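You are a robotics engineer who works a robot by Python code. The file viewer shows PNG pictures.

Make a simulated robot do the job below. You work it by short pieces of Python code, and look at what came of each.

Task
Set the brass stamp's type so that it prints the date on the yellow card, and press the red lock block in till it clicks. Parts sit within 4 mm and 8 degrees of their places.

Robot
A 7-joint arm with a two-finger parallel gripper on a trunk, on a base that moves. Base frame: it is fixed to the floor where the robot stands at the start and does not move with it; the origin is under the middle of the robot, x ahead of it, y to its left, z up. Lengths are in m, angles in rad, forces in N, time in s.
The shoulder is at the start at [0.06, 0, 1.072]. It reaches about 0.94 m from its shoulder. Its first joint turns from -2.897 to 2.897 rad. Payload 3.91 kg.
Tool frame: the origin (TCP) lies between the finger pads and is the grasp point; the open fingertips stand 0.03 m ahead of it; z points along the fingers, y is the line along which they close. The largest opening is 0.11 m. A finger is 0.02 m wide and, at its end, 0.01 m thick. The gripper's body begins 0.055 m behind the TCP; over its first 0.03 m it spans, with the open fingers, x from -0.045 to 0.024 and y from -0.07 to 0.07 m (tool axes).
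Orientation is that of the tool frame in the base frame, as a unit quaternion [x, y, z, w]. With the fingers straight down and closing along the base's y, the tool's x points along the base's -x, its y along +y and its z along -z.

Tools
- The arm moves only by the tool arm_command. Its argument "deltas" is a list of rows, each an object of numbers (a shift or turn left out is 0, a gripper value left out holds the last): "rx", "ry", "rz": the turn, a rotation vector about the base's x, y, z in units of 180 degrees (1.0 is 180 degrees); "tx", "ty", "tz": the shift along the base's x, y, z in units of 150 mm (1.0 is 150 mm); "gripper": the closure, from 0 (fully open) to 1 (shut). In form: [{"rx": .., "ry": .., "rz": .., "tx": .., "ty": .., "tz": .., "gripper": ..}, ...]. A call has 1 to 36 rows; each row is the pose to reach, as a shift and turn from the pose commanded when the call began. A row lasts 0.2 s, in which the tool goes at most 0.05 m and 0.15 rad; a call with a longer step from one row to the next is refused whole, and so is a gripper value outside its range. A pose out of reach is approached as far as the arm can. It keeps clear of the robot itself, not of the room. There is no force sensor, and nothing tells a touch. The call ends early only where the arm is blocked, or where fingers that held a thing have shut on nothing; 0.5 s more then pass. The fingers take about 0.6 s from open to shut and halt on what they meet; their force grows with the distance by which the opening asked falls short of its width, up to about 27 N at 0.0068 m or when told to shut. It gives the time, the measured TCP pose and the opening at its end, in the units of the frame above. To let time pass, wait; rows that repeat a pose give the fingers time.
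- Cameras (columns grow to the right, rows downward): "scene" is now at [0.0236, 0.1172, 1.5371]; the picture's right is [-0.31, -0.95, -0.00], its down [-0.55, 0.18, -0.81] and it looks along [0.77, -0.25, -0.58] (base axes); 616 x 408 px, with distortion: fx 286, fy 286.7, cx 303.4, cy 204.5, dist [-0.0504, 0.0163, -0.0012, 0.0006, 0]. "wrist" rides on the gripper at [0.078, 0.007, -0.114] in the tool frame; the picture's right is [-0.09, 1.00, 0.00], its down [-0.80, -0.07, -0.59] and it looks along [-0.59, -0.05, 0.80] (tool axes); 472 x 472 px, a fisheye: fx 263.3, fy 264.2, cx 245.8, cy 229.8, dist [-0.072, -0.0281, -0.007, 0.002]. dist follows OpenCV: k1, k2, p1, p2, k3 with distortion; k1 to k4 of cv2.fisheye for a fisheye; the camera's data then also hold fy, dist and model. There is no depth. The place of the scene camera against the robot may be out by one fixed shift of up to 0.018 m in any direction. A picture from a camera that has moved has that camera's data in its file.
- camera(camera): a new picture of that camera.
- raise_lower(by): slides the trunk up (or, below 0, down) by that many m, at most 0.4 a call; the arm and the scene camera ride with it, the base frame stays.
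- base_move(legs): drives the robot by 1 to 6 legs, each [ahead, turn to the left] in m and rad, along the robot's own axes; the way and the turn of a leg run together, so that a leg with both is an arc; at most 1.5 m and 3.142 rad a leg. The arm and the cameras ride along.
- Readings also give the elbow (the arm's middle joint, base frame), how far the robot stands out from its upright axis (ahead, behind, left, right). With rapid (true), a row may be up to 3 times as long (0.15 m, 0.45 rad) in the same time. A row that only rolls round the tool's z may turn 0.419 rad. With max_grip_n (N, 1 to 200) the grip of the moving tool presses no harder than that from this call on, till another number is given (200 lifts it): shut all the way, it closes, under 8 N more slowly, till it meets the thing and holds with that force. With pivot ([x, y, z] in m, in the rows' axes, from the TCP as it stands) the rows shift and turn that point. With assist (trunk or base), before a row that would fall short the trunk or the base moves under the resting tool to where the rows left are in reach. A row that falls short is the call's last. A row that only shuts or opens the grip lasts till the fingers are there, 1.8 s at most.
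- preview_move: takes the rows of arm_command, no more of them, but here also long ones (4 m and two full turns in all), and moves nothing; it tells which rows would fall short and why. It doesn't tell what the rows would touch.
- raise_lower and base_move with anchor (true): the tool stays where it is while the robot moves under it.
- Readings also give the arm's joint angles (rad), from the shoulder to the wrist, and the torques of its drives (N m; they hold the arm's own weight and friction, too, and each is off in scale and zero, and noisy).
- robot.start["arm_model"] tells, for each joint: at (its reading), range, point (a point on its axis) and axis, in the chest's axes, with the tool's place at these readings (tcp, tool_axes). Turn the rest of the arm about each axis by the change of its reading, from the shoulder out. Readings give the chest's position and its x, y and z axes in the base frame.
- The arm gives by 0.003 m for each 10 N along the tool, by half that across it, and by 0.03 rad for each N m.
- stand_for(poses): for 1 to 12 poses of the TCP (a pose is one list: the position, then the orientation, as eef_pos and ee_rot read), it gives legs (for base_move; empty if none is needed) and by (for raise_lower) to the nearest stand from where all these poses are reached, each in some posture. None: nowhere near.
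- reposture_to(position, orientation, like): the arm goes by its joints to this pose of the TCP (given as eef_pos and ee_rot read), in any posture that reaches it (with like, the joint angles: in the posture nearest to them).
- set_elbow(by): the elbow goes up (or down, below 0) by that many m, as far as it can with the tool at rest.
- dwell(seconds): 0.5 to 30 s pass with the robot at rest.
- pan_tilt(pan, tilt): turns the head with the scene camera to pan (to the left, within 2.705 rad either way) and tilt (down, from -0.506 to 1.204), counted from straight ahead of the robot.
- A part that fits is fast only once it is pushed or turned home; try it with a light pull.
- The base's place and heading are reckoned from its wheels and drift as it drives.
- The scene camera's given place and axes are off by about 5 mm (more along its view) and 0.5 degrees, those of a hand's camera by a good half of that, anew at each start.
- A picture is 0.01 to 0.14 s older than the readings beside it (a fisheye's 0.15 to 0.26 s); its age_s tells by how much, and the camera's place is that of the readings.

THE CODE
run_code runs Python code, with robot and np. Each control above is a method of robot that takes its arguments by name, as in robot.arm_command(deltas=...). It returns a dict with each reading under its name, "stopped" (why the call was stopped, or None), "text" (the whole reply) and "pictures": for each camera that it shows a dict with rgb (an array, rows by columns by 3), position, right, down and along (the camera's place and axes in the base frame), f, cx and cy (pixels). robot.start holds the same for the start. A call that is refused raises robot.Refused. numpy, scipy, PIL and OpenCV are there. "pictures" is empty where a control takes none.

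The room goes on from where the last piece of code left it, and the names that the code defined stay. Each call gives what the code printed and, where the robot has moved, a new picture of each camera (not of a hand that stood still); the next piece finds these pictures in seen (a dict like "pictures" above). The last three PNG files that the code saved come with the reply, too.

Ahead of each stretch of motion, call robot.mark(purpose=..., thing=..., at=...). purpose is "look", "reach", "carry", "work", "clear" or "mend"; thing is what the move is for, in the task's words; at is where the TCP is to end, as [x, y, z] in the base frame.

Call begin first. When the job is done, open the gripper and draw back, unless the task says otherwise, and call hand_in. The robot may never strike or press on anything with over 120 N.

Request:
begin()

```text
The code runs in /workdir/runs/start0.
t: 0.0
eef_pos: [0.2103, -0.3938, 1.049]
ee_rot: [0.0, 1.0, 0.0, 0.0]
opening: 0.11
joint angles: [-0.853, -0.824, -1.569, 1.998, -0.871, 1.286, -0.393]
joint torques: [0.68, 13.71, 7.2, -4.88, 0.01, -0.18, -0.2]
elbow: [-0.0964, -0.2338, 1.3279]
trunk travel left (down, up): [-0.517, 0.093]
robot x, y, heading: [0.001, -0.0003, 0.0]
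stands out: [0.262, 0.25, 0.258, 0.463]
chest position: [-0.0001, 0.0001, 1.0715]
chest axes: [[1.0, 0.0, 0.0], [0.0, 1.0, 0.0001], [0.0, -0.0001, 1.0]]
head pan, tilt: [-0.314, 0.621]
at 0 s; pictures: scene, wrist
```

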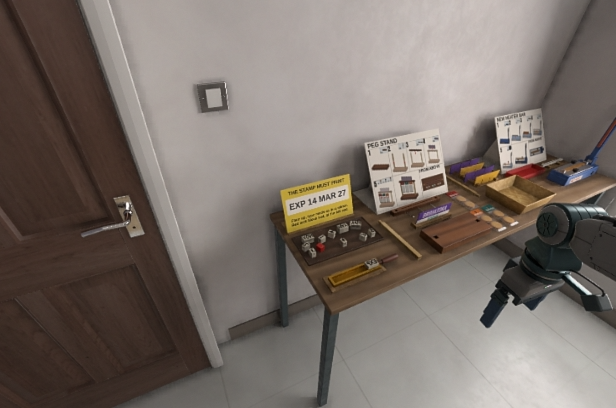

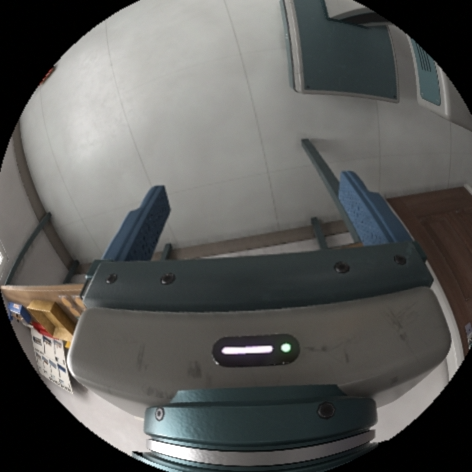

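```python
import cv2, json
from PIL import Image
s=robot.start
print(s.keys())
print(s['arm_model'])
p=s['pictures']['scene']
print({k:v for k,v in p.items() if k!='rgb'})
print({k:v for k,v in s['pictures']['wrist'].items() if k!='rgb'})
def crop(p,x0,y0,x1,y1,k,name):
    im=p['rgb'] if isinstance(p,dict) else p
    c=cv2.resize(im[y0:y1,x0:x1],None,fx=k,fy=k,interpolation=cv2.INTER_CUBIC)
    Image.fromarray(c).save(name)
crop(p,260,160,440,320,6,'a.png')
```

```text
dict_keys(['stopped', 'text', 't', 'eef_pos', 'ee_rot', 'opening', 'joint angles', 'joint torques', 'elbow', 'trunk travel left (down, up)', 'robot x, y, heading', 'stands out', 'chest position', 'chest axes', 'head pan, tilt', 'pictures', 'arm_model'])
{'at': [-0.85416, -0.82432, -1.56888, 1.99875, -0.87057, 1.28631, -0.39235], 'range': [[-2.86234, 2.86234], [-1.46608, 2.05949], [-2.56563, 2.56563], [0.03491, 2.56563], [-2.86234, 2.86234], [-2.00713, 2.00713], [-3.00197, 3.00197]], 'point': [[0.06, 0.0001, -0.1599], [0.06, 0.0001, 0.0001], [0.0051, -0.063, 0.0775], [-0.0947, -0.235, 0.2582], [-0.0001, -0.3054, 0.2502], [0.211, -0.3928, 0.1834], [0.211, -0.3928, 0.1134]], 'axis': [[0.0, -0.0001, -1.0], [-0.754, 0.6569, 0.0], [-0.4822, -0.5534, 0.6791], [0.4447, 0.5133, 0.734], [0.8869, -0.3672, -0.2805], [0.3825, 0.924, 0.0], [0.0002, -0.0001, -1.0]], 'slides': [False, False, False, False, False, False, False], 'tcp': [0.211, -0.3928, -0.0216], 'tool_axes': [[-1.0, 0.0001, -0.0002], [0.0001, 1.0, -0.0001], [0.0002, -0.0001, -1.0]]}
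{'position': array([0.0236, 0.1172, 1.5371]), 'right': array([-3.095e-01, -9.509e-01, -1.000e-04]), 'down': array([-0.5536,  0.1803, -0.813 ]), 'along': array([ 0.7731, -0.2516, -0.5822]), 'f': 286.0, 'cx': 303.4, 'cy': 204.5, 'fy': 286.7, 'dist': array([-0.0504,  0.0163, -0.0012,  0.0006,  0.    ]), 'model': 'radial', 'age_s': 0.031}
{'position': array([ 0.1323, -0.3857,  1.1639]), 'right': array([ 0.0887,  0.9961, -0.0015]), 'down': array([ 0.8018, -0.0705,  0.5934]), 'along': array([ 0.591 , -0.0538, -0.8049]), 'f': 263.3, 'cx': 245.8, 'cy': 229.8, 'fy': 264.2, 'dist': array([-0.072 , -0.0281, -0.007 ,  0.002 ]), 'model': 'fisheye', 'age_s': 0.232}
at 0 s; pictures: a.png
```

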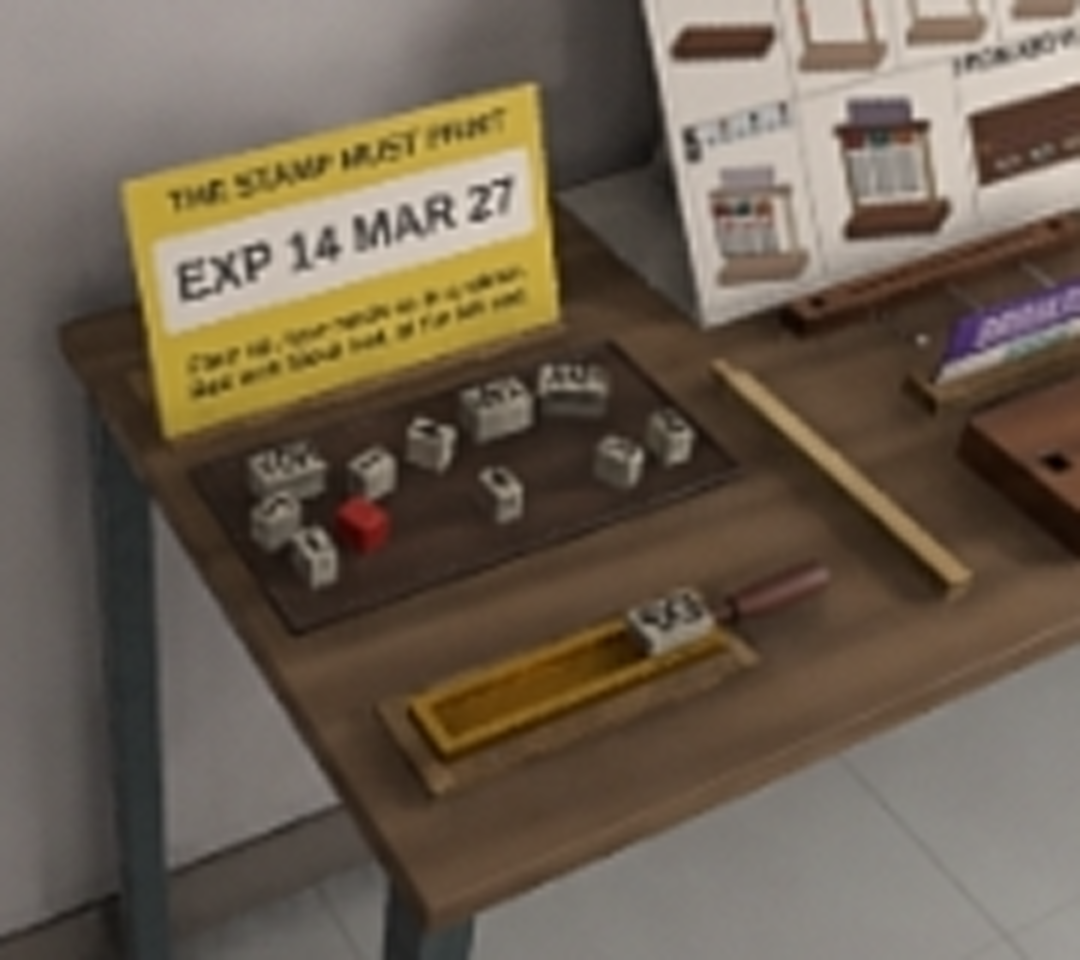

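```python
from scipy.spatial.transform import Rotation as Rot
def Kof(p): return np.array([[p['f'],0,p['cx']],[0,p['fy'],p['cy']],[0,0,1.]])
def Rof(p): return np.stack([p['right'],p['down'],p['along']],1)
def ray(p,uv):
    uv=np.array(uv,float).reshape(-1,1,2)
    if p['model']=='fisheye': n=cv2.fisheye.undistortPoints(uv,Kof(p),np.array(p['dist'],float))
    else: n=cv2.undistortPoints(uv,Kof(p),np.array(p['dist'],float))
    n=n.reshape(-1,2); d=np.c_[n,np.ones(len(n))]@Rof(p).T
    return d/np.linalg.norm(d,axis=1,keepdims=True)
def onz(p,uv,z):
    d=ray(p,uv); o=np.array(p['position']); t=(z-o[2])/d[:,2]
    return o+d*t[:,None]
def proj(p,X):
    X=np.array(X,float).reshape(-1,3); c=(X-np.array(p['position']))@Rof(p)
    if p['model']=='fisheye': uv,_=cv2.fisheye.projectPoints(c.reshape(-1,1,3),np.zeros(3),np.zeros(3),Kof(p),np.array(p['dist'],float))
    else: uv,_=cv2.projectPoints(c.reshape(-1,1,3),np.zeros(3),np.zeros(3),Kof(p),np.array(p['dist'],float))
    return uv.reshape(-1,2)
np.set_printoptions(precision=4,suppress=True)
P0=p
print(onz(p,[(322,405),(283,326),(225,367),(230,341),(275,326)],0))
for z in (0.7,0.75,0.8,0.85):
    print(z,onz(p,[(331.5,313),(270,214),(440,264),(560,216),(329,278),(335,286),(378,266),(321,246)],z))
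crop(p,200,190,420,408,4,'a.png')
```

```text
[[ 0.4931 -0.1274  0.    ]
 [ 0.946  -0.0575  0.    ]
 [ 0.8111  0.2908  0.    ]
 [ 0.9469  0.249   0.    ]
 [ 0.9602 -0.013   0.    ]]
0.7 [[ 0.5217 -0.1425  0.7   ]
 [ 1.1104 -0.0676  0.7   ]
 [ 0.5868 -0.6311  0.7   ]
 [ 0.6526 -1.4072  0.7   ]
 [ 0.661  -0.1901  0.7   ]
 [ 0.6201 -0.1969  0.7   ]
 [ 0.6559 -0.3933  0.7   ]
 [ 0.8292 -0.2224  0.7   ]]
0.75 [[ 0.4919 -0.127   0.75  ]
 [ 1.0455 -0.0565  0.75  ]
 [ 0.5531 -0.5864  0.75  ]
 [ 0.615  -1.3161  0.75  ]
 [ 0.6229 -0.1718  0.75  ]
 [ 0.5845 -0.1781  0.75  ]
 [ 0.6182 -0.3628  0.75  ]
 [ 0.7811 -0.2022  0.75  ]]
0.8 [[ 0.4622 -0.1114  0.8   ]
 [ 0.9806 -0.0455  0.8   ]
 [ 0.5195 -0.5417  0.8   ]
 [ 0.5775 -1.2251  0.8   ]
 [ 0.5848 -0.1534  0.8   ]
 [ 0.5489 -0.1593  0.8   ]
 [ 0.5804 -0.3323  0.8   ]
 [ 0.733  -0.1819  0.8   ]]
0.85 [[ 0.4324 -0.0959  0.85  ]
 [ 0.9157 -0.0345  0.85  ]
 [ 0.4859 -0.497   0.85  ]
 [ 0.5399 -1.134   0.85  ]
 [ 0.5468 -0.135   0.85  ]
 [ 0.5132 -0.1406  0.85  ]
 [ 0.5426 -0.3018  0.85  ]
 [ 0.6849 -0.1616  0.85  ]]
at 0 s; pictures: a.png
```

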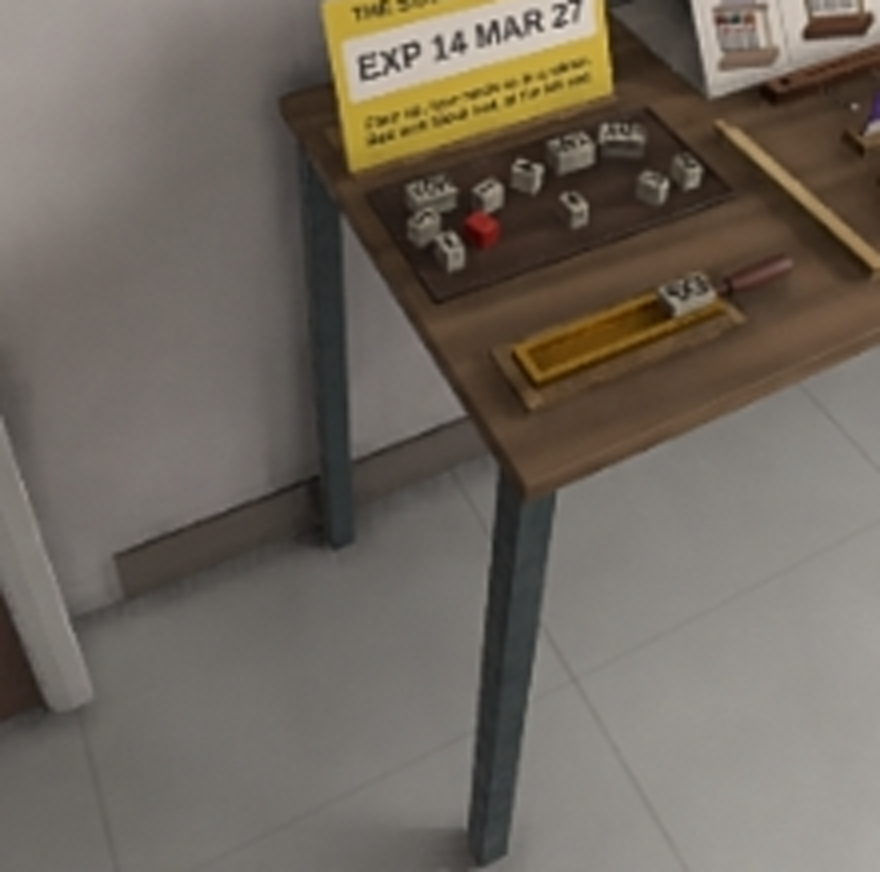

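```python
pts=np.array([(288,462),(275,512),(312,545),(362,513),(372,465),(430,432),(497,395),(573,380),(498,480),(618,452),(670,425),(668,610),(420,700),(450,750)])/6+[260,160]
print(onz(P0,pts,0.795))
W0=s['pictures']['wrist']
for z in (0.15,0.25,0.3): print(z,onz(W0,[(294,90),(345,97),(397,101),(284,0)],z))
def quat_yaw(a):
    # fingers down; tool x points along direction angle a in the base's xy
    x=np.array([np.cos(a),np.sin(a),0]); z=np.array([0,0,-1.]); y=np.cross(z,x)
    return Rot.from_matrix(np.stack([x,y,z],1))
for a in (np.pi/2+0.1,-np.pi/2+0.1):
    q=list(quat_yaw(a).as_quat())
    poses=[[*x[:2],z]+q for x in onz(P0,pts[[0,2,7,10,11,12]],0.795) for z in (0.81,0.92)]
    r=robot.stand_for(poses=[[float(v) for v in q_] for q_ in poses]); print(r['text'])
```

```text
[[ 0.7996 -0.154   0.795 ]
 [ 0.7586 -0.1315  0.795 ]
 [ 0.7244 -0.1438  0.795 ]
 [ 0.741  -0.1825  0.795 ]
 [ 0.7802 -0.2042  0.795 ]
 [ 0.7983 -0.2518  0.795 ]
 [ 0.8192 -0.3093  0.795 ]
 [ 0.8175 -0.3652  0.795 ]
 [ 0.7422 -0.2751  0.795 ]
 [ 0.7422 -0.36    0.795 ]
 [ 0.7553 -0.4052  0.795 ]
 [ 0.6094 -0.3233  0.795 ]
 [ 0.5928 -0.1605  0.795 ]
 [ 0.5561 -0.1628  0.795 ]]
0.15 [[ 0.2348 -0.2116  0.15  ]
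 [ 0.2557  0.0007  0.15  ]
 [ 0.2383  0.269   0.15  ]
 [-0.2089 -0.2082  0.15  ]]
0.25 [[ 0.2247 -0.2288  0.25  ]
 [ 0.2435 -0.0374  0.25  ]
 [ 0.2279  0.2044  0.25  ]
 [-0.1752 -0.2257  0.25  ]]
0.3 [[ 0.2196 -0.2374  0.3   ]
 [ 0.2374 -0.0565  0.3   ]
 [ 0.2226  0.1721  0.3   ]
 [-0.1584 -0.2344  0.3   ]]
legs: [[0.0, -0.321], [0.2372, 0.0], [0.0, 0.059]]
by: 0.0
legs: [[0.0, -0.321], [0.2372, 0.0], [0.0, 0.059]]
by: 0.0
at 0 s; pictures: scene, wrist
```

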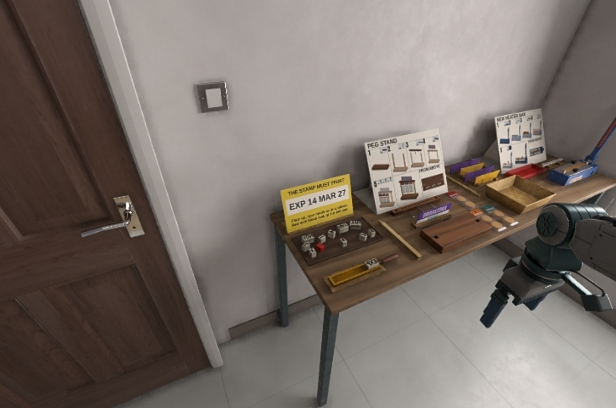

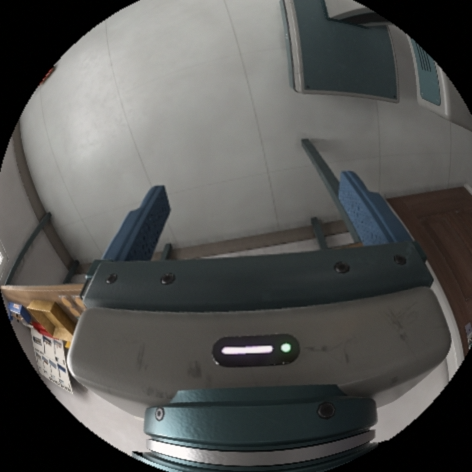

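```python
AM=s['arm_model']
def fk(q,all=False):
    T=np.eye(4); pts=[]
    for i in range(7):
        a=np.array(AM['axis'][i]); pt=np.array(AM['point'][i])
        pts.append((T@np.r_[pt,1])[:3])
        R=Rot.from_rotvec(a/np.linalg.norm(a)*(q[i]-AM['at'][i])).as_matrix()
        M=np.eye(4); M[:3,:3]=R; M[:3,3]=pt-R@pt; T=T@M
    pos=(T@np.r_[AM['tcp'],1])[:3]; R=T[:3,:3]@np.array(AM['tool_axes']).T
    return (pos,R,np.array(pts)) if all else (pos,R)
cur_p=np.array(s['eef_pos']); cur_R=Rot.from_quat(s['ee_rot'])
def row(p,R,g=None,p0=None,R0=None):
    p0=cur_p if p0 is None else p0; R0=cur_R if R0 is None else R0
    d=(np.array(p)-p0)/0.15; r=(R*R0.inv()).as_rotvec()/np.pi
    o=dict(tx=float(d[0]),ty=float(d[1]),tz=float(d[2]),rx=float(r[0]),ry=float(r[1]),rz=float(r[2]))
    if g is not None: o['gripper']=float(g)
    return o
for a in (np.pi/2+0.1,-np.pi/2+0.1):
  for r_ in (0.6,0.66,0.70):
    x=[0.06+r_*np.cos(-0.3),r_*np.sin(-0.3),0.81]
    print(a,r_,robot.preview_move(deltas=[row([0.45,-0.2,0.95],quat_yaw(a)),row(x,quat_yaw(a))])['text'])
```

```text
1.6707963267948966 0.6 every row is in reach
1.6707963267948966 0.66 every row is in reach
1.6707963267948966 0.7 every row is in reach
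-1.4707963267948965 0.6 every row is in reach
-1.4707963267948965 0.66 every row is in reach
-1.4707963267948965 0.7 every row is in reach
at 0 s; pictures: scene, wrist
```

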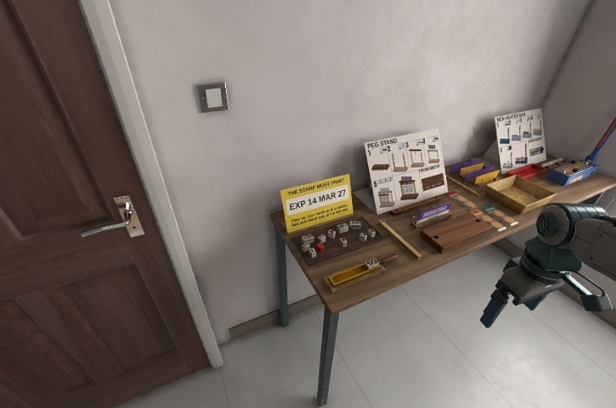

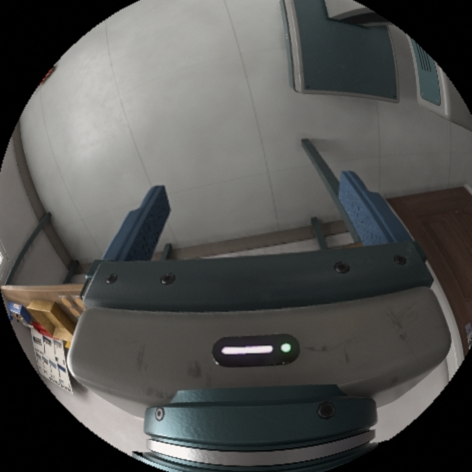

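```python
robot.mark(purpose="reach",thing="the stamp's type on the table",at=[0.215,-0.485,1.049])
r=robot.base_move(legs=[[0.19,-0.42]]); print(r['text'])
P1=robot.camera(camera='scene')['pictures']['scene']
print({k:v for k,v in P1.items() if k!='rgb'})
print(proj(P1,onz(P0,pts,0.795)))
```

```text
t: 1.7
eef_pos: [0.2189, -0.4828, 1.0503]
ee_rot: [0.205, 0.979, 0.001, 0.0]
opening: 0.11
joint angles: [-0.855, -0.824, -1.569, 1.998, -0.871, 1.286, -0.393]
joint torques: [0.94, 13.49, 7.69, -4.35, -0.1, -0.3, -0.22]
elbow: [0.0035, -0.2155, 1.33]
trunk travel left (down, up): [-0.517, 0.093]
robot x, y, heading: [0.1813, -0.0361, -0.414]
stands out: [0.261, 0.255, 0.258, 0.463]
chest position: [0.1834, -0.0372, 1.0718]
chest axes: [[0.9154, -0.4026, 0.0004], [0.4026, 0.9154, 0.0001], [-0.0004, 0.0001, 1.0]]
head pan, tilt: [-0.314, 0.621]
{'position': array([0.2522, 0.0607, 1.5371]), 'right': array([-0.6662, -0.7457, -0.0002]), 'down': array([-0.4338,  0.3878, -0.8133]), 'along': array([ 0.6066, -0.5417, -0.5819]), 'f': 286.0, 'cx': 303.4, 'cy': 204.5, 'fy': 286.7, 'dist': array([-0.0504,  0.0163, -0.0012,  0.0006,  0.    ]), 'model': 'radial', 'age_s': 0.031}
[[237.5534 295.7824]
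 [238.3174 308.5679]
 [248.1121 313.7874]
 [255.8719 302.7081]
 [254.5453 290.8573]
 [263.5576 279.5514]
 [273.7301 267.1433]
 [286.6922 259.424 ]
 [279.7137 286.1151]
 [299.6761 272.5134]
 [306.9931 263.6349]
 [319.5281 304.0842]
 [280.415  342.5506]
 [289.8057 352.0634]]
at 2 s; pictures: scene, wrist
```

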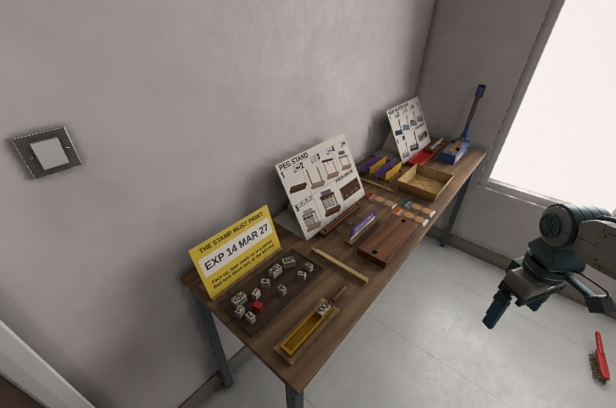

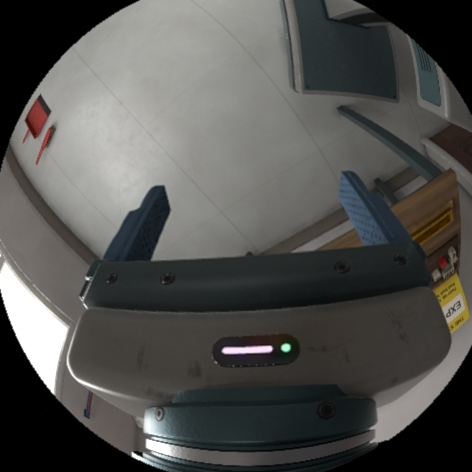

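```python
crop(P1,180,200,360,375,6,'a.png')
def topview(p,z,xr,yr,res=0.0004,name=None,ang=0.0,org=(0,0)):
    # up = +x, left = +y
    xs=np.arange(xr[1],xr[0],-res); ys=np.arange(yr[1],yr[0],-res)
    X,Y=np.meshgrid(xs,ys,indexing='ij')
    c,s_=np.cos(ang),np.sin(ang)
    Pw=np.stack([org[0]+c*X-s_*Y,org[1]+s_*X+c*Y,np.full_like(X,z)],-1).reshape(-1,3)
    uv=proj(p,Pw).reshape(*X.shape,2).astype(np.float32)
    im=cv2.remap(p['rgb'],uv[...,0],uv[...,1],cv2.INTER_CUBIC)
    if name: Image.fromarray(im).save(name)
    return im
a=topview(P0,0.785,(0.5,0.9),(-0.47,-0.08),0.0006); b=topview(P1,0.785,(0.5,0.9),(-0.47,-0.08),0.0006)
Image.fromarray(np.hstack([a,b])).save('b.png')
```

```text
at 2 s; pictures: a.png, b.png
```

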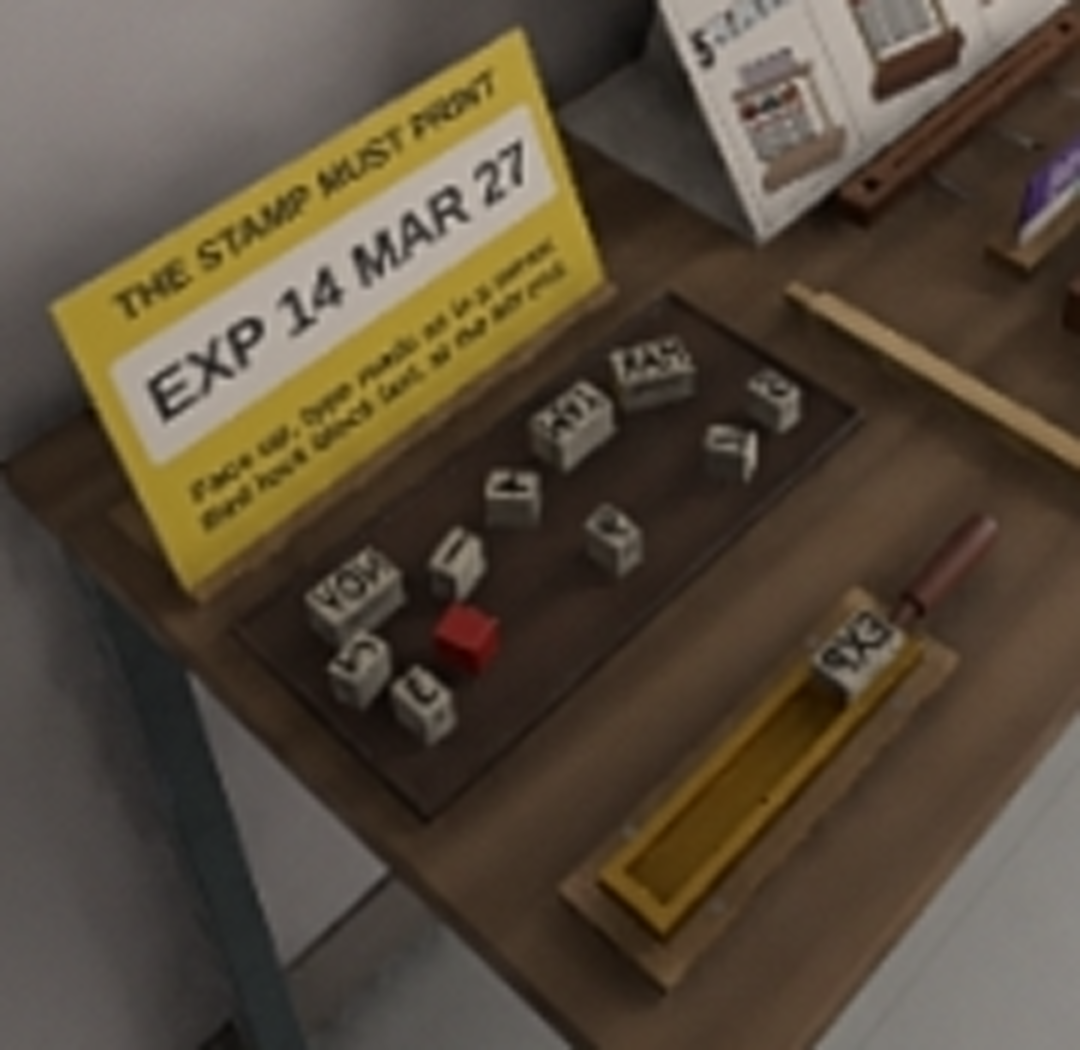

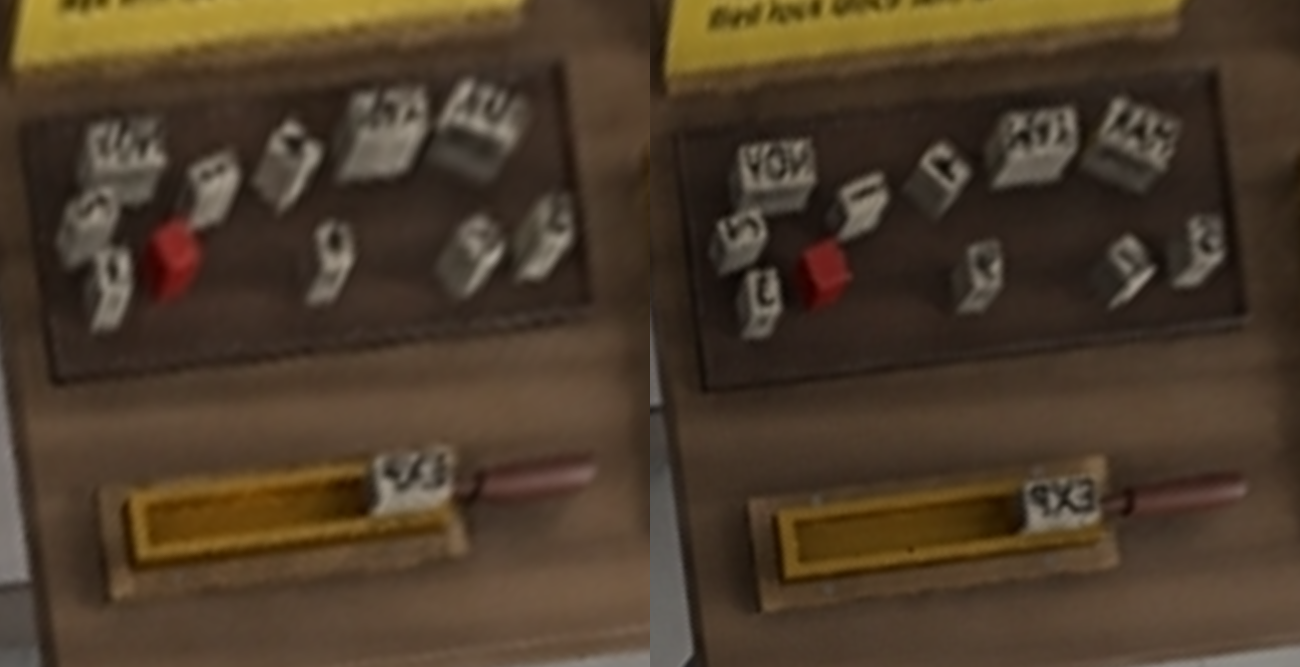

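```python
from scipy.spatial.transform import Slerp
cur_p=np.array(r['eef_pos']); cur_R=Rot.from_quat(r['ee_rot']); cur_g=0.0
LOG=[]
def gof(w): return float(np.clip(1-w/0.11,0,1))
def path_rows(wps,vmax=0.04,wmax=0.13,g=None,nmin=2,blend=0.02,gspan=(0,1)):
    # wps: list of (pos, Rot); rounded corners, eased speed
    P=[cur_p]+[np.array(w[0],float) for w in wps]; Rs=[cur_R]+[w[1] for w in wps]
    cost=[max(np.linalg.norm(P[i+1]-P[i])/vmax,(Rs[i+1]*Rs[i].inv()).magnitude()/wmax,1e-3) for i in range(len(wps))]
    S=np.r_[0,np.cumsum(cost)]; sl=Slerp(S,Rot.concatenate(Rs)); P=np.array(P)
    def lin(u): return np.array([np.interp(u,S,P[:,k]) for k in range(3)])
    def pos(u):
        for i in range(1,len(S)-1):
            b=min(blend/vmax,cost[i-1]/2,cost[i]/2)
            if abs(u-S[i])<b:
                t=(u-S[i]+b)/(2*b); return (1-t)**2*lin(S[i]-b)+2*t*(1-t)*P[i]+t*t*lin(S[i]+b)
        return lin(u)
    n=max(nmin,int(np.ceil(S[-1]+1.4)))
    v=np.ones(n)
    if n>=4: v[0]=0.55; v[-1]=0.35; v[-2]=0.75
    elif n>=2: v[-1]=0.5
    us=np.cumsum(v)/v.sum()*S[-1]; rows=[]
    for k,u in enumerate(us):
        u=min(u,S[-1]); gg=None
        if g is not None:
            f=np.clip(((k+1)/n-gspan[0])/(gspan[1]-gspan[0]),0,1); gg=cur_g+(g-cur_g)*f
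        rows.append(row(pos(u),sl(u),gg))
    return rows
def send(rows,p,R,g=None,**kw):
    global cur_p,cur_R,cur_g,last
    r=robot.arm_command(deltas=rows,**kw); last=r
    cur_p=np.array(p,float); cur_R=R
    if g is not None: cur_g=g
    e=np.array(r['eef_pos'])-cur_p; er=(Rot.from_quat(r['ee_rot'])*cur_R.inv()).as_rotvec()
    print('t',r['t'],'stopped',r['stopped'],'pos',r['eef_pos'],'err mm',e*1000,'rot err',er,'open',r['opening'])
    print('  q',r['joint angles'],'tau',r['joint torques'],'chest',r['chest position'])
    LOG.append((cur_p.copy(),cur_R,r))
    return r
def move(wps,g=None,kw={},**k):
    rows=path_rows(wps,g=g,**k)
    return send(rows,wps[-1][0],wps[-1][1],g,**kw)
PICS=[]
def snap():
    r=robot.camera(camera='wrist'); p=r['pictures']['wrist']; p=dict(p)
    p['eef']=np.array(r.get('eef_pos',last['eef_pos'])); p['rot']=np.array(r.get('ee_rot',last['ee_rot'])); p['cmd']=(cur_p.copy(),cur_R); p['open']=last['opening']
    PICS.append(p); print('pic',len(PICS)-1,p['position']); return p
A0=np.pi/2+0.1
robot.mark(purpose="reach",thing='type "1"',at=[0.78,-0.205,0.87])
r=move([([0.42,-0.34,1.01],quat_yaw(2.15)),([0.61,-0.245,0.90],quat_yaw(A0))],g=gof(0.05))
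print(r['pictures'].keys())
w=snap(); crop(w,0,0,472,300,3,'a.png')
```

```text
t 5.1 stopped None pos [0.6101, -0.2448, 0.8984] err mm [ 0.1  0.2 -1.6] rot err [-0.0058  0.0025 -0.0038] open 0.05
  q [-2.334, -0.721, -2.185, 2.149, -0.915, 0.757, 1.824] tau [1.07, 15.46, 5.87, -3.65, 0.04, -0.27, -0.22] chest [0.1837, -0.0373, 1.0719]
dict_keys([])
pic 0 [ 0.609  -0.1649  1.013 ]
at 5 s; pictures: scene, wrist, a.png
```

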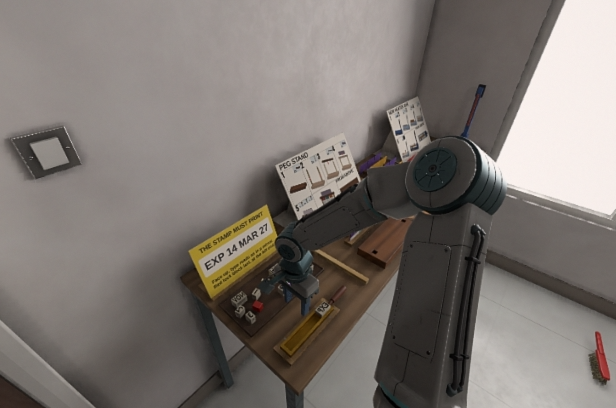

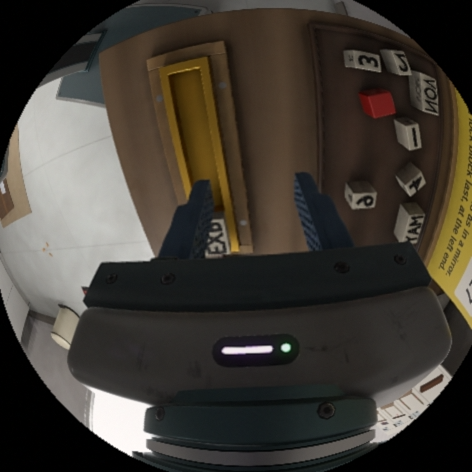

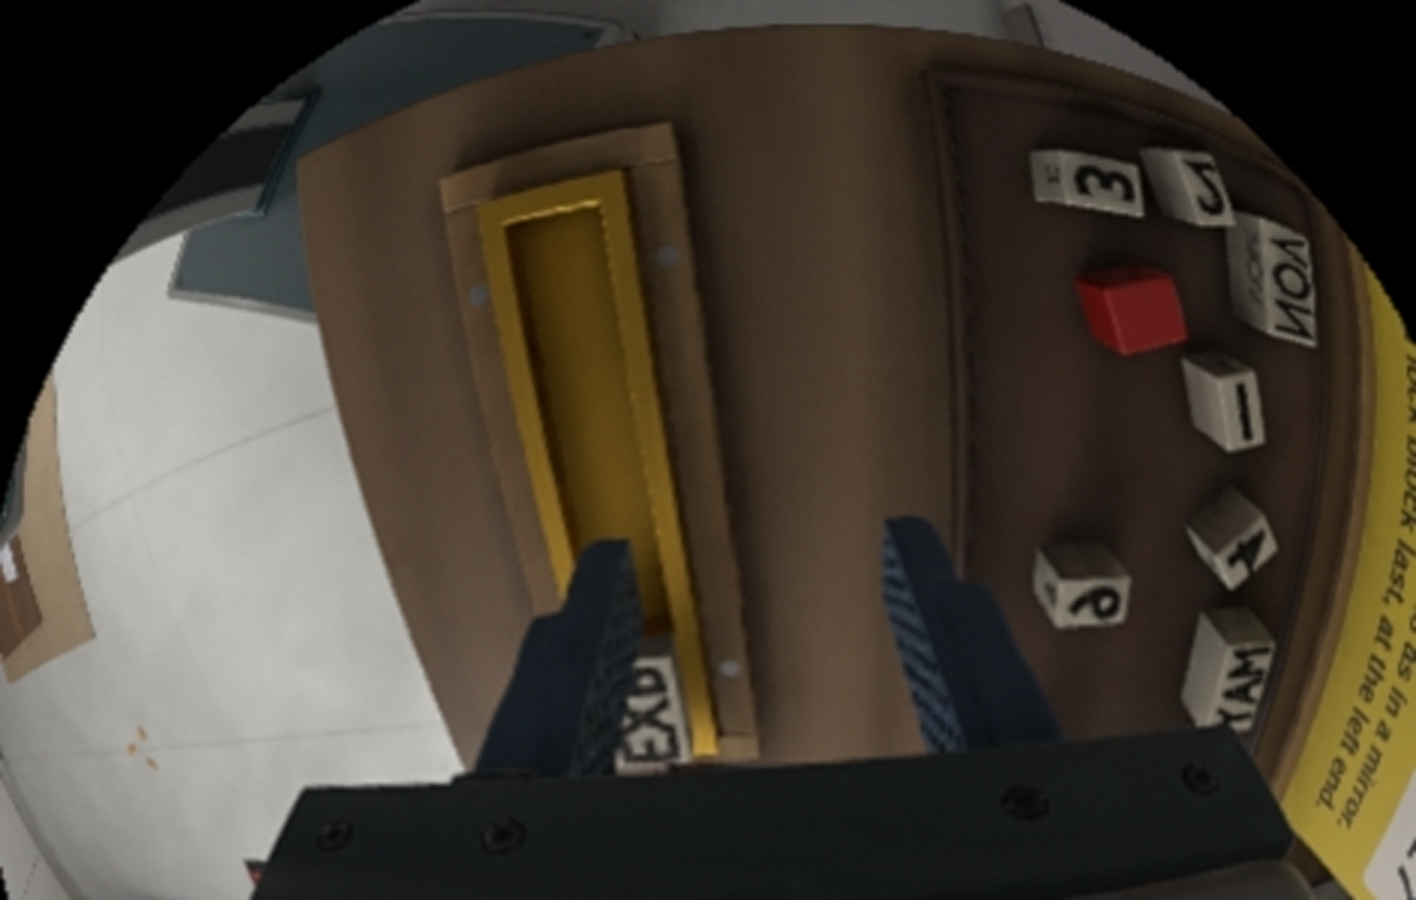

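```python
topview(w,0.79,(0.68,0.88),(-0.36,-0.09),0.00025,'a.png')
topview(w,0.775,(0.50,0.66),(-0.37,-0.11),0.00025,'b.png')
print(robot.camera(camera='wrist').keys())
print({k:v for k,v in w.items() if k!='rgb'})
```

```text
dict_keys(['stopped', 'text', 'taken', 'pictures'])
{'position': array([ 0.609 , -0.1649,  1.013 ]), 'right': array([ 1.    ,  0.0091, -0.0009]), 'down': array([ 0.0078, -0.8005,  0.5994]), 'along': array([ 0.0047, -0.5993, -0.8005]), 'f': 263.3, 'cx': 245.8, 'cy': 229.8, 'fy': 264.2, 'dist': array([-0.072 , -0.0281, -0.007 ,  0.002 ]), 'model': 'fisheye', 'age_s': 0.236, 'eef': array([ 0.6101, -0.2448,  0.8984]), 'rot': array([ 0.672,  0.74 , -0.003,  0.001]), 'cmd': (array([ 0.61 , -0.245,  0.9  ]), Rotation.from_matrix(array([[-0.0998,  0.995 ,  0.    ],
                            [ 0.995 ,  0.0998,  0.    ],
                            [ 0.    ,  0.    , -1.    ]]))), 'open': 0.05}
at 5 s; pictures: a.png, b.png
```

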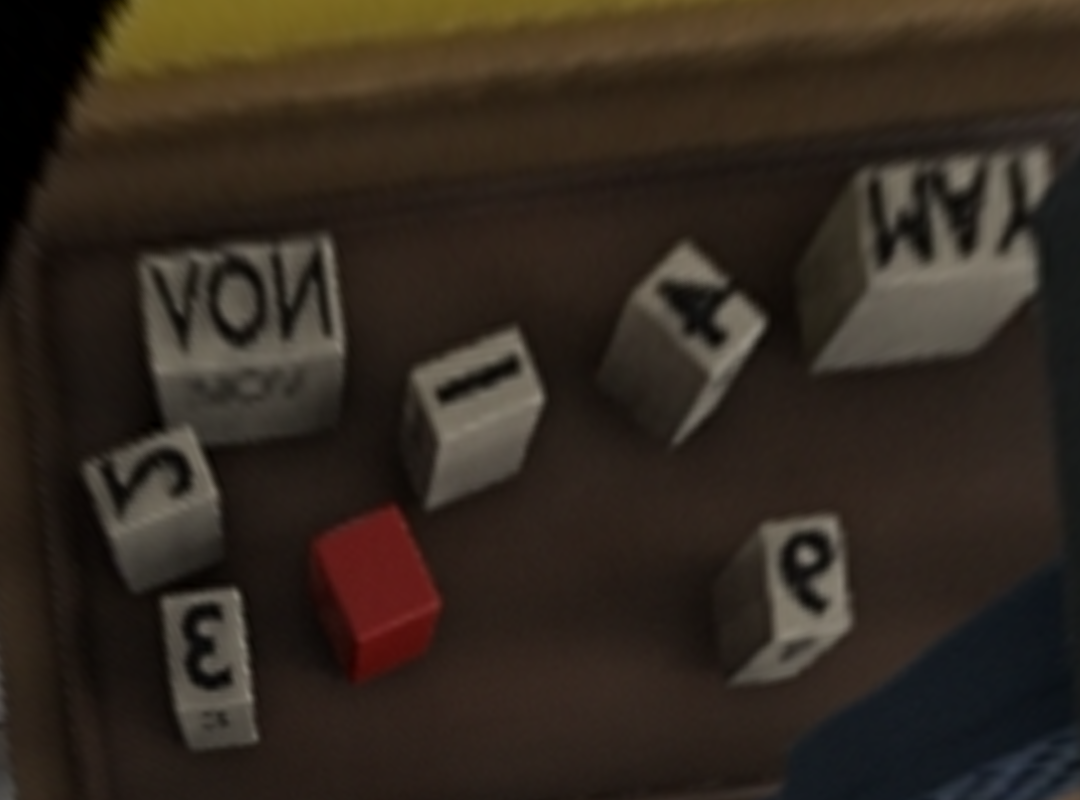

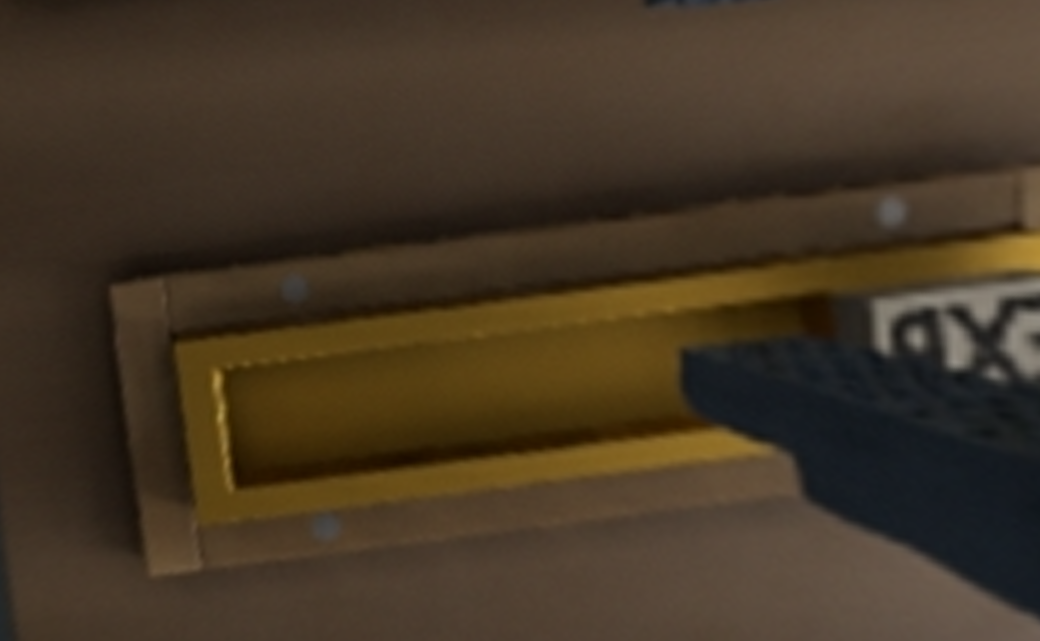

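```python
def cam_in_tool(p,eef,rot):
    R=Rot.from_quat(rot).as_matrix()
    return R.T@(p['position']-eef), R.T@Rof(p)
print(cam_in_tool(w,w['eef'],w['rot'])); print(cam_in_tool(W0,np.array(s['eef_pos']),s['ee_rot']))
def zoom(p,c,half,k=10,pts=None,gain=1.0,gamma=1.0):
    im=p['rgb']; x0=int(c[0])-half; y0=int(c[1])-half
    M=np.array([[k,0,-k*x0+(k-1)/2],[0,k,-k*y0+(k-1)/2]],float)
    z=cv2.warpAffine(im,M,(2*half*k,2*half*k),flags=cv2.INTER_CUBIC)
    z=np.clip(255*(np.clip(z*gain/255.,0,1))**gamma,0,255).astype(np.uint8).copy()
    for v in range((x0//10+1)*10,x0+2*half,10):
        X=int((v-x0)*k+(k-1)/2); cv2.line(z,(X,0),(X,8),(0,255,0),1); cv2.putText(z,str(v),(X-12,20),0,0.4,(0,255,0))
    for v in range((y0//10+1)*10,y0+2*half,10):
        Y=int((v-y0)*k+(k-1)/2); cv2.line(z,(0,Y),(8,Y),(0,255,0),1); cv2.putText(z,str(v),(10,Y+4),0,0.4,(0,255,0))
    if pts is not None:
        for u,v in pts: cv2.circle(z,(int(round((u-x0)*k+(k-1)/2)),int(round((v-y0)*k+(k-1)/2))),1,(255,0,0),-1)
    return z
def save(im,n): Image.fromarray(im).save(n)
def tool2w(p,X): return p['eef']+Rot.from_quat(p['rot']).apply(X)
def tipsX(o): return np.array([[x,sg*(o/2+d),z] for x in (-.01,.01) for sg in(-1,1) for d in (0,.01) for z in (0.03,0.025,0.02,0.015,0.01,0.0)])
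W0=dict(W0); W0['eef']=np.array(s['eef_pos']); W0['rot']=np.array(s['ee_rot'])
u1=proj(w,tool2w(w,tipsX(0.05))); u0=proj(W0,tool2w(W0,tipsX(0.11)))
save(np.vstack([np.hstack([zoom(w,(197,203),32,8,u1,gamma=.6),zoom(w,(312,197),32,8,u1,gamma=.6)]),np.hstack([zoom(W0,(152,208),32,8,u0,gamma=.8),zoom(W0,(357,195),32,8,u0,gamma=.8)])]),'a.png')
def tri(obs):
    A=np.zeros((3,3)); b=np.zeros(3)
    for p,uv in obs:
        d=ray(p,uv)[0]; M=np.eye(3)-np.outer(d,d); A+=M; b+=M@p['position']
    X=np.linalg.solve(A,b); return X,[np.round(proj(p,X)[0]-uv,1) for p,uv in obs]
c0=lambda u,v:(np.array([u,v])+.5)/6-.5+[260,160]; c1=lambda u,v:(np.array([u,v])+.5)/6-.5+[180,200]
for a_,b_ in [((122,183),(50,303)),((535,83),(520,28)),((168,440),(192,592)),((560,318),(608,283)),((295,635),(425,822)),((745,465),(865,410))]:
    print(tri([(P0,c0(*a_)),(P1,c1(*b_))]))
```

```text
(array([ 0.079 ,  0.0062, -0.1151]), array([[-0.087 , -0.8008, -0.5926],
       [ 0.9962, -0.071 , -0.0504],
       [-0.0017, -0.5948,  0.8039]]))
(array([ 0.078 ,  0.0081, -0.1149]), array([[-0.0887, -0.8018, -0.591 ],
       [ 0.9961, -0.0705, -0.0538],
       [ 0.0015, -0.5934,  0.8049]]))
(array([ 0.9167, -0.0816,  0.9519]), [array([ 0.4, -0. ]), array([-0.5,  0.2])])
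(array([ 0.939 , -0.3778,  0.961 ]), [array([ 0.5, -0.2]), array([-0.5,  0.4])])
(array([ 0.8414, -0.0859,  0.7996]), [array([ 0.4, -0. ]), array([-0.6,  0.2])])
(array([ 0.8653, -0.3763,  0.8136]), [array([ 0.4, -0.1]), array([-0.4,  0.3])])
(array([ 0.6587, -0.1087,  0.7981]), [array([ 0., -0.]), array([-0.,  0.])])
(array([ 0.6914, -0.4202,  0.8133]), [array([ 0.5, -0.2]), array([-0.4,  0.4])])
at 5 s; pictures: a.png
```

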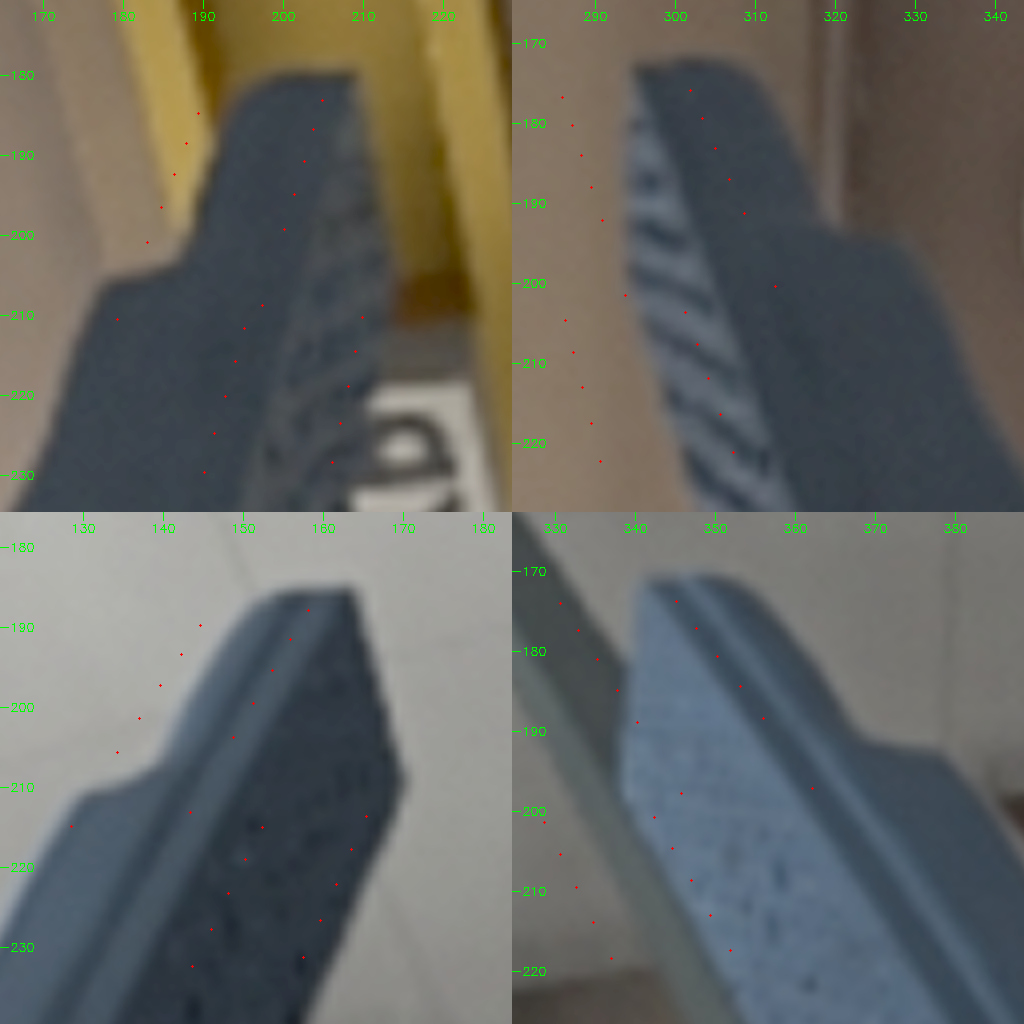

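```python
cw=lambda u,v:(np.array([u,v])+.5)/3-.5
for n,a_,b_ in [('tray c',(928,72),(425,822)),('brass FL',(479,203),(665,922)),('brass BL',(624,168),(598,878)),('red',(1147,310),(463,628)),('1',(1243,402),(455,548)),('3',(1105,183),(415,688)),('screw',(667,256),(630,830)),('screw',(478,295),(718,908)),('9',(1095,603),(608,523)),('card',(1368,258),(192,592))]:
    print(n,tri([(w,cw(*a_)),(P1,c1(*b_))]))
print('corner',tri([(w,cw(298,163)),(P1,np.array([297.5,392.5]))]))
for z in (0.77,0.78): print(onz(P1,[c1(192,592),c1(608,283)],z))
for z in (0.92,0.93): print(onz(P1,[c1(50,303),c1(520,28)],z),onz(P0,[c0(122,183),c0(535,83)],z))
P2=seen['scene']; crop(P2,250,225,350,330,9,'a.png'); crop(P1,470,200,610,340,7,'b.png')
```

```text
tray c (array([ 0.6644, -0.1126,  0.7847]), [array([ 1.7, -0.6]), array([0.6, 0.3])])
brass FL (array([ 0.5439, -0.1581,  0.8146]), [array([ 1.1, -2.4]), array([ 0.8, -0.3])])
brass BL (array([ 0.5811, -0.1519,  0.8059]), [array([ 2., -3.]), array([ 1.1, -0.2])])
red (array([ 0.7362, -0.1825,  0.7918]), [array([ 0.5, -0. ]), array([0.1, 0.1])])
1 (array([ 0.7726, -0.2032,  0.8036]), [array([-0.3, -0.3]), array([-0. , -0.1])])
3 (array([ 0.7137, -0.1421,  0.8043]), [array([ 2.1, -0. ]), array([0.5, 0.5])])
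screw (array([ 0.5916, -0.1784,  0.8011]), [array([ 1.8, -3.7]), array([ 1.2, -0.4])])
screw (array([ 0.5387, -0.1848,  0.8016]), [array([ 1.2, -4.1]), array([ 1.3, -0.7])])
9 (array([ 0.682 , -0.2377,  0.8827]), [array([-1.8, -2. ]), array([-0.1, -0.6])])
card (array([ 0.8761, -0.0999,  0.77  ]), [array([-5., -6.]), array([ 0.1, -3.3])])
corner (array([ 0.4696, -0.12  ,  0.7887]), [array([ 1.9, -3.8]), array([ 1.8, -0.7])])
[[ 0.8646 -0.0935  0.77  ]
 [ 0.9024 -0.4045  0.77  ]]
[[ 0.8566 -0.0915  0.78  ]
 [ 0.8939 -0.3984  0.78  ]]
[[ 0.9524 -0.0909  0.92  ]
 [ 0.9887 -0.4119  0.92  ]] [[ 0.9657 -0.0909  0.92  ]
 [ 1.003  -0.4101  0.92  ]]
[[ 0.9411 -0.0885  0.93  ]
 [ 0.9767 -0.4042  0.93  ]] [[ 0.9504 -0.0875  0.93  ]
 [ 0.9872 -0.4016  0.93  ]]
at 5 s; pictures: a.png, b.png
```

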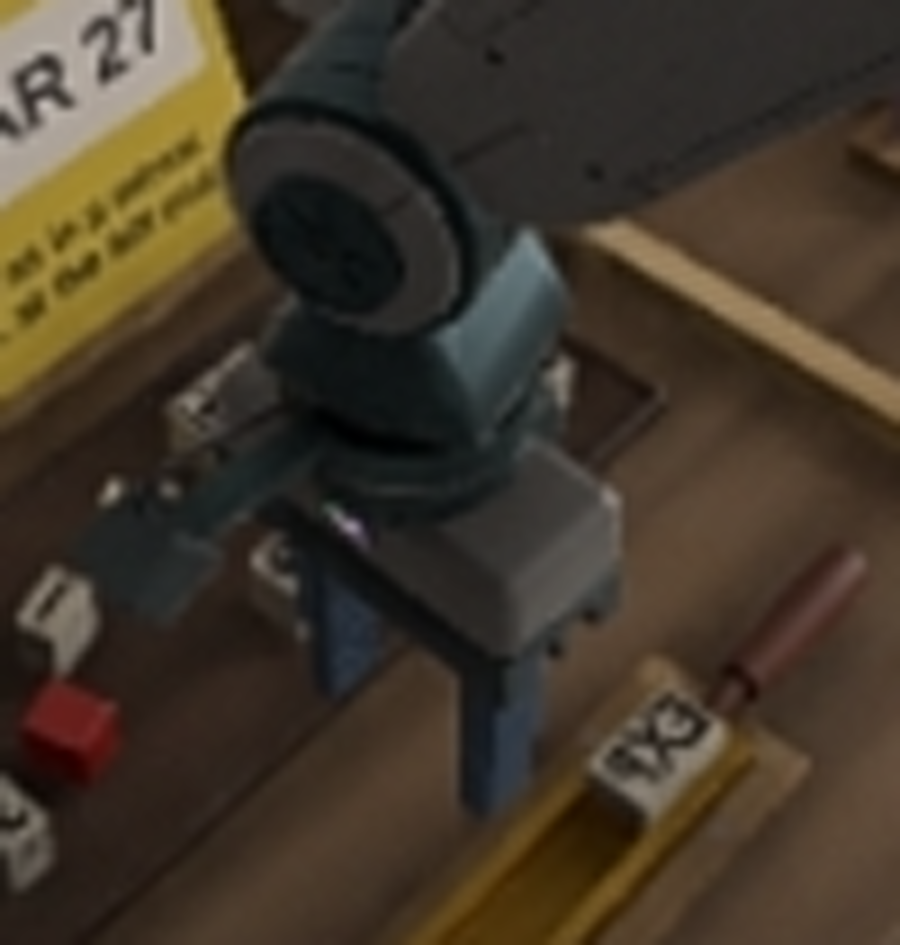

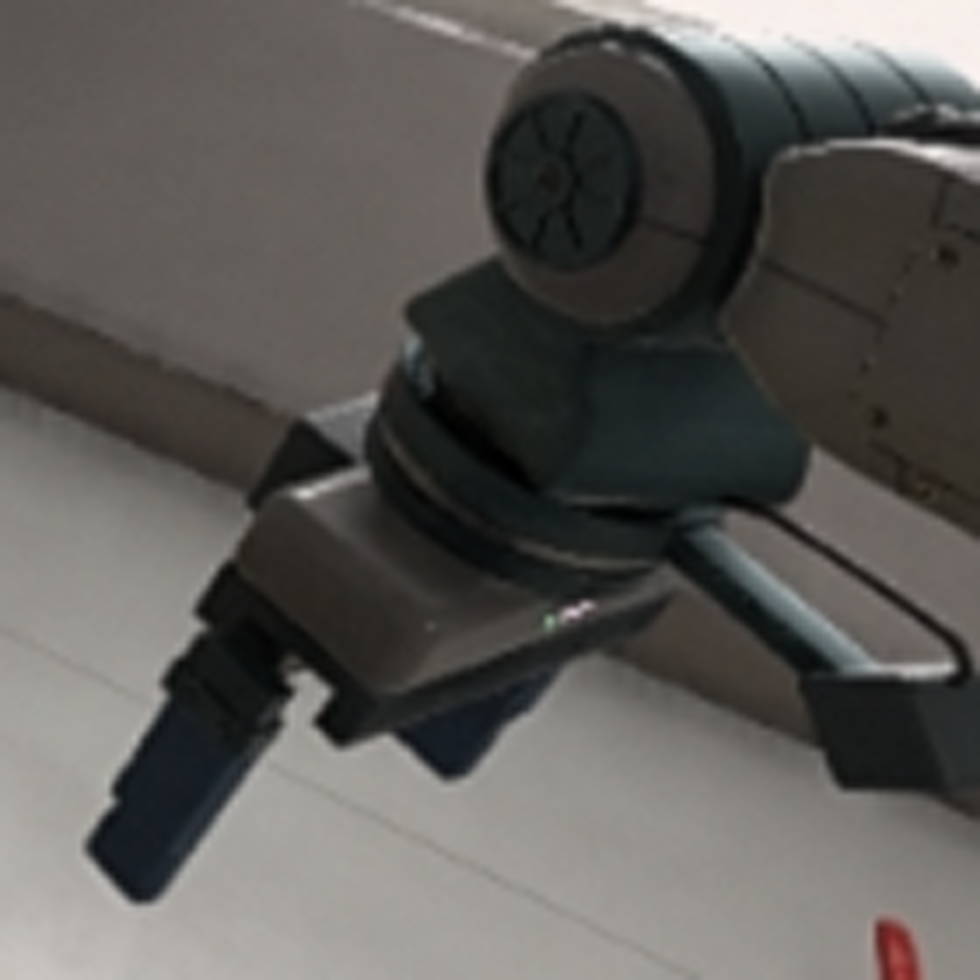

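```python
tgt=([0.773,-0.203,0.875],quat_yaw(np.radians(22)))
pv=robot.preview_move(deltas=path_rows([tgt])); print(pv['text'])
if 'every row' in pv['text']:
    r=move([tgt]); w1=snap(); crop(w1,0,0,472,300,3,'a.png')
```

```text
every row is in reach
t 7.9 stopped None pos [0.7738, -0.2041, 0.8752] err mm [ 0.8 -1.1  0.2] rot err [ 0.0008  0.0063 -0.0037] open 0.05
  q [-2.845, -0.897, -2.468, 1.639, -0.695, 0.866, 3.009] tau [0.9, 21.81, 5.08, -4.48, -0.14, -0.29, -0.14] chest [0.1844, -0.0375, 1.0719]
pic 1 [ 0.8473 -0.1804  0.9877]
at 8 s; pictures: scene, wrist, a.png
```

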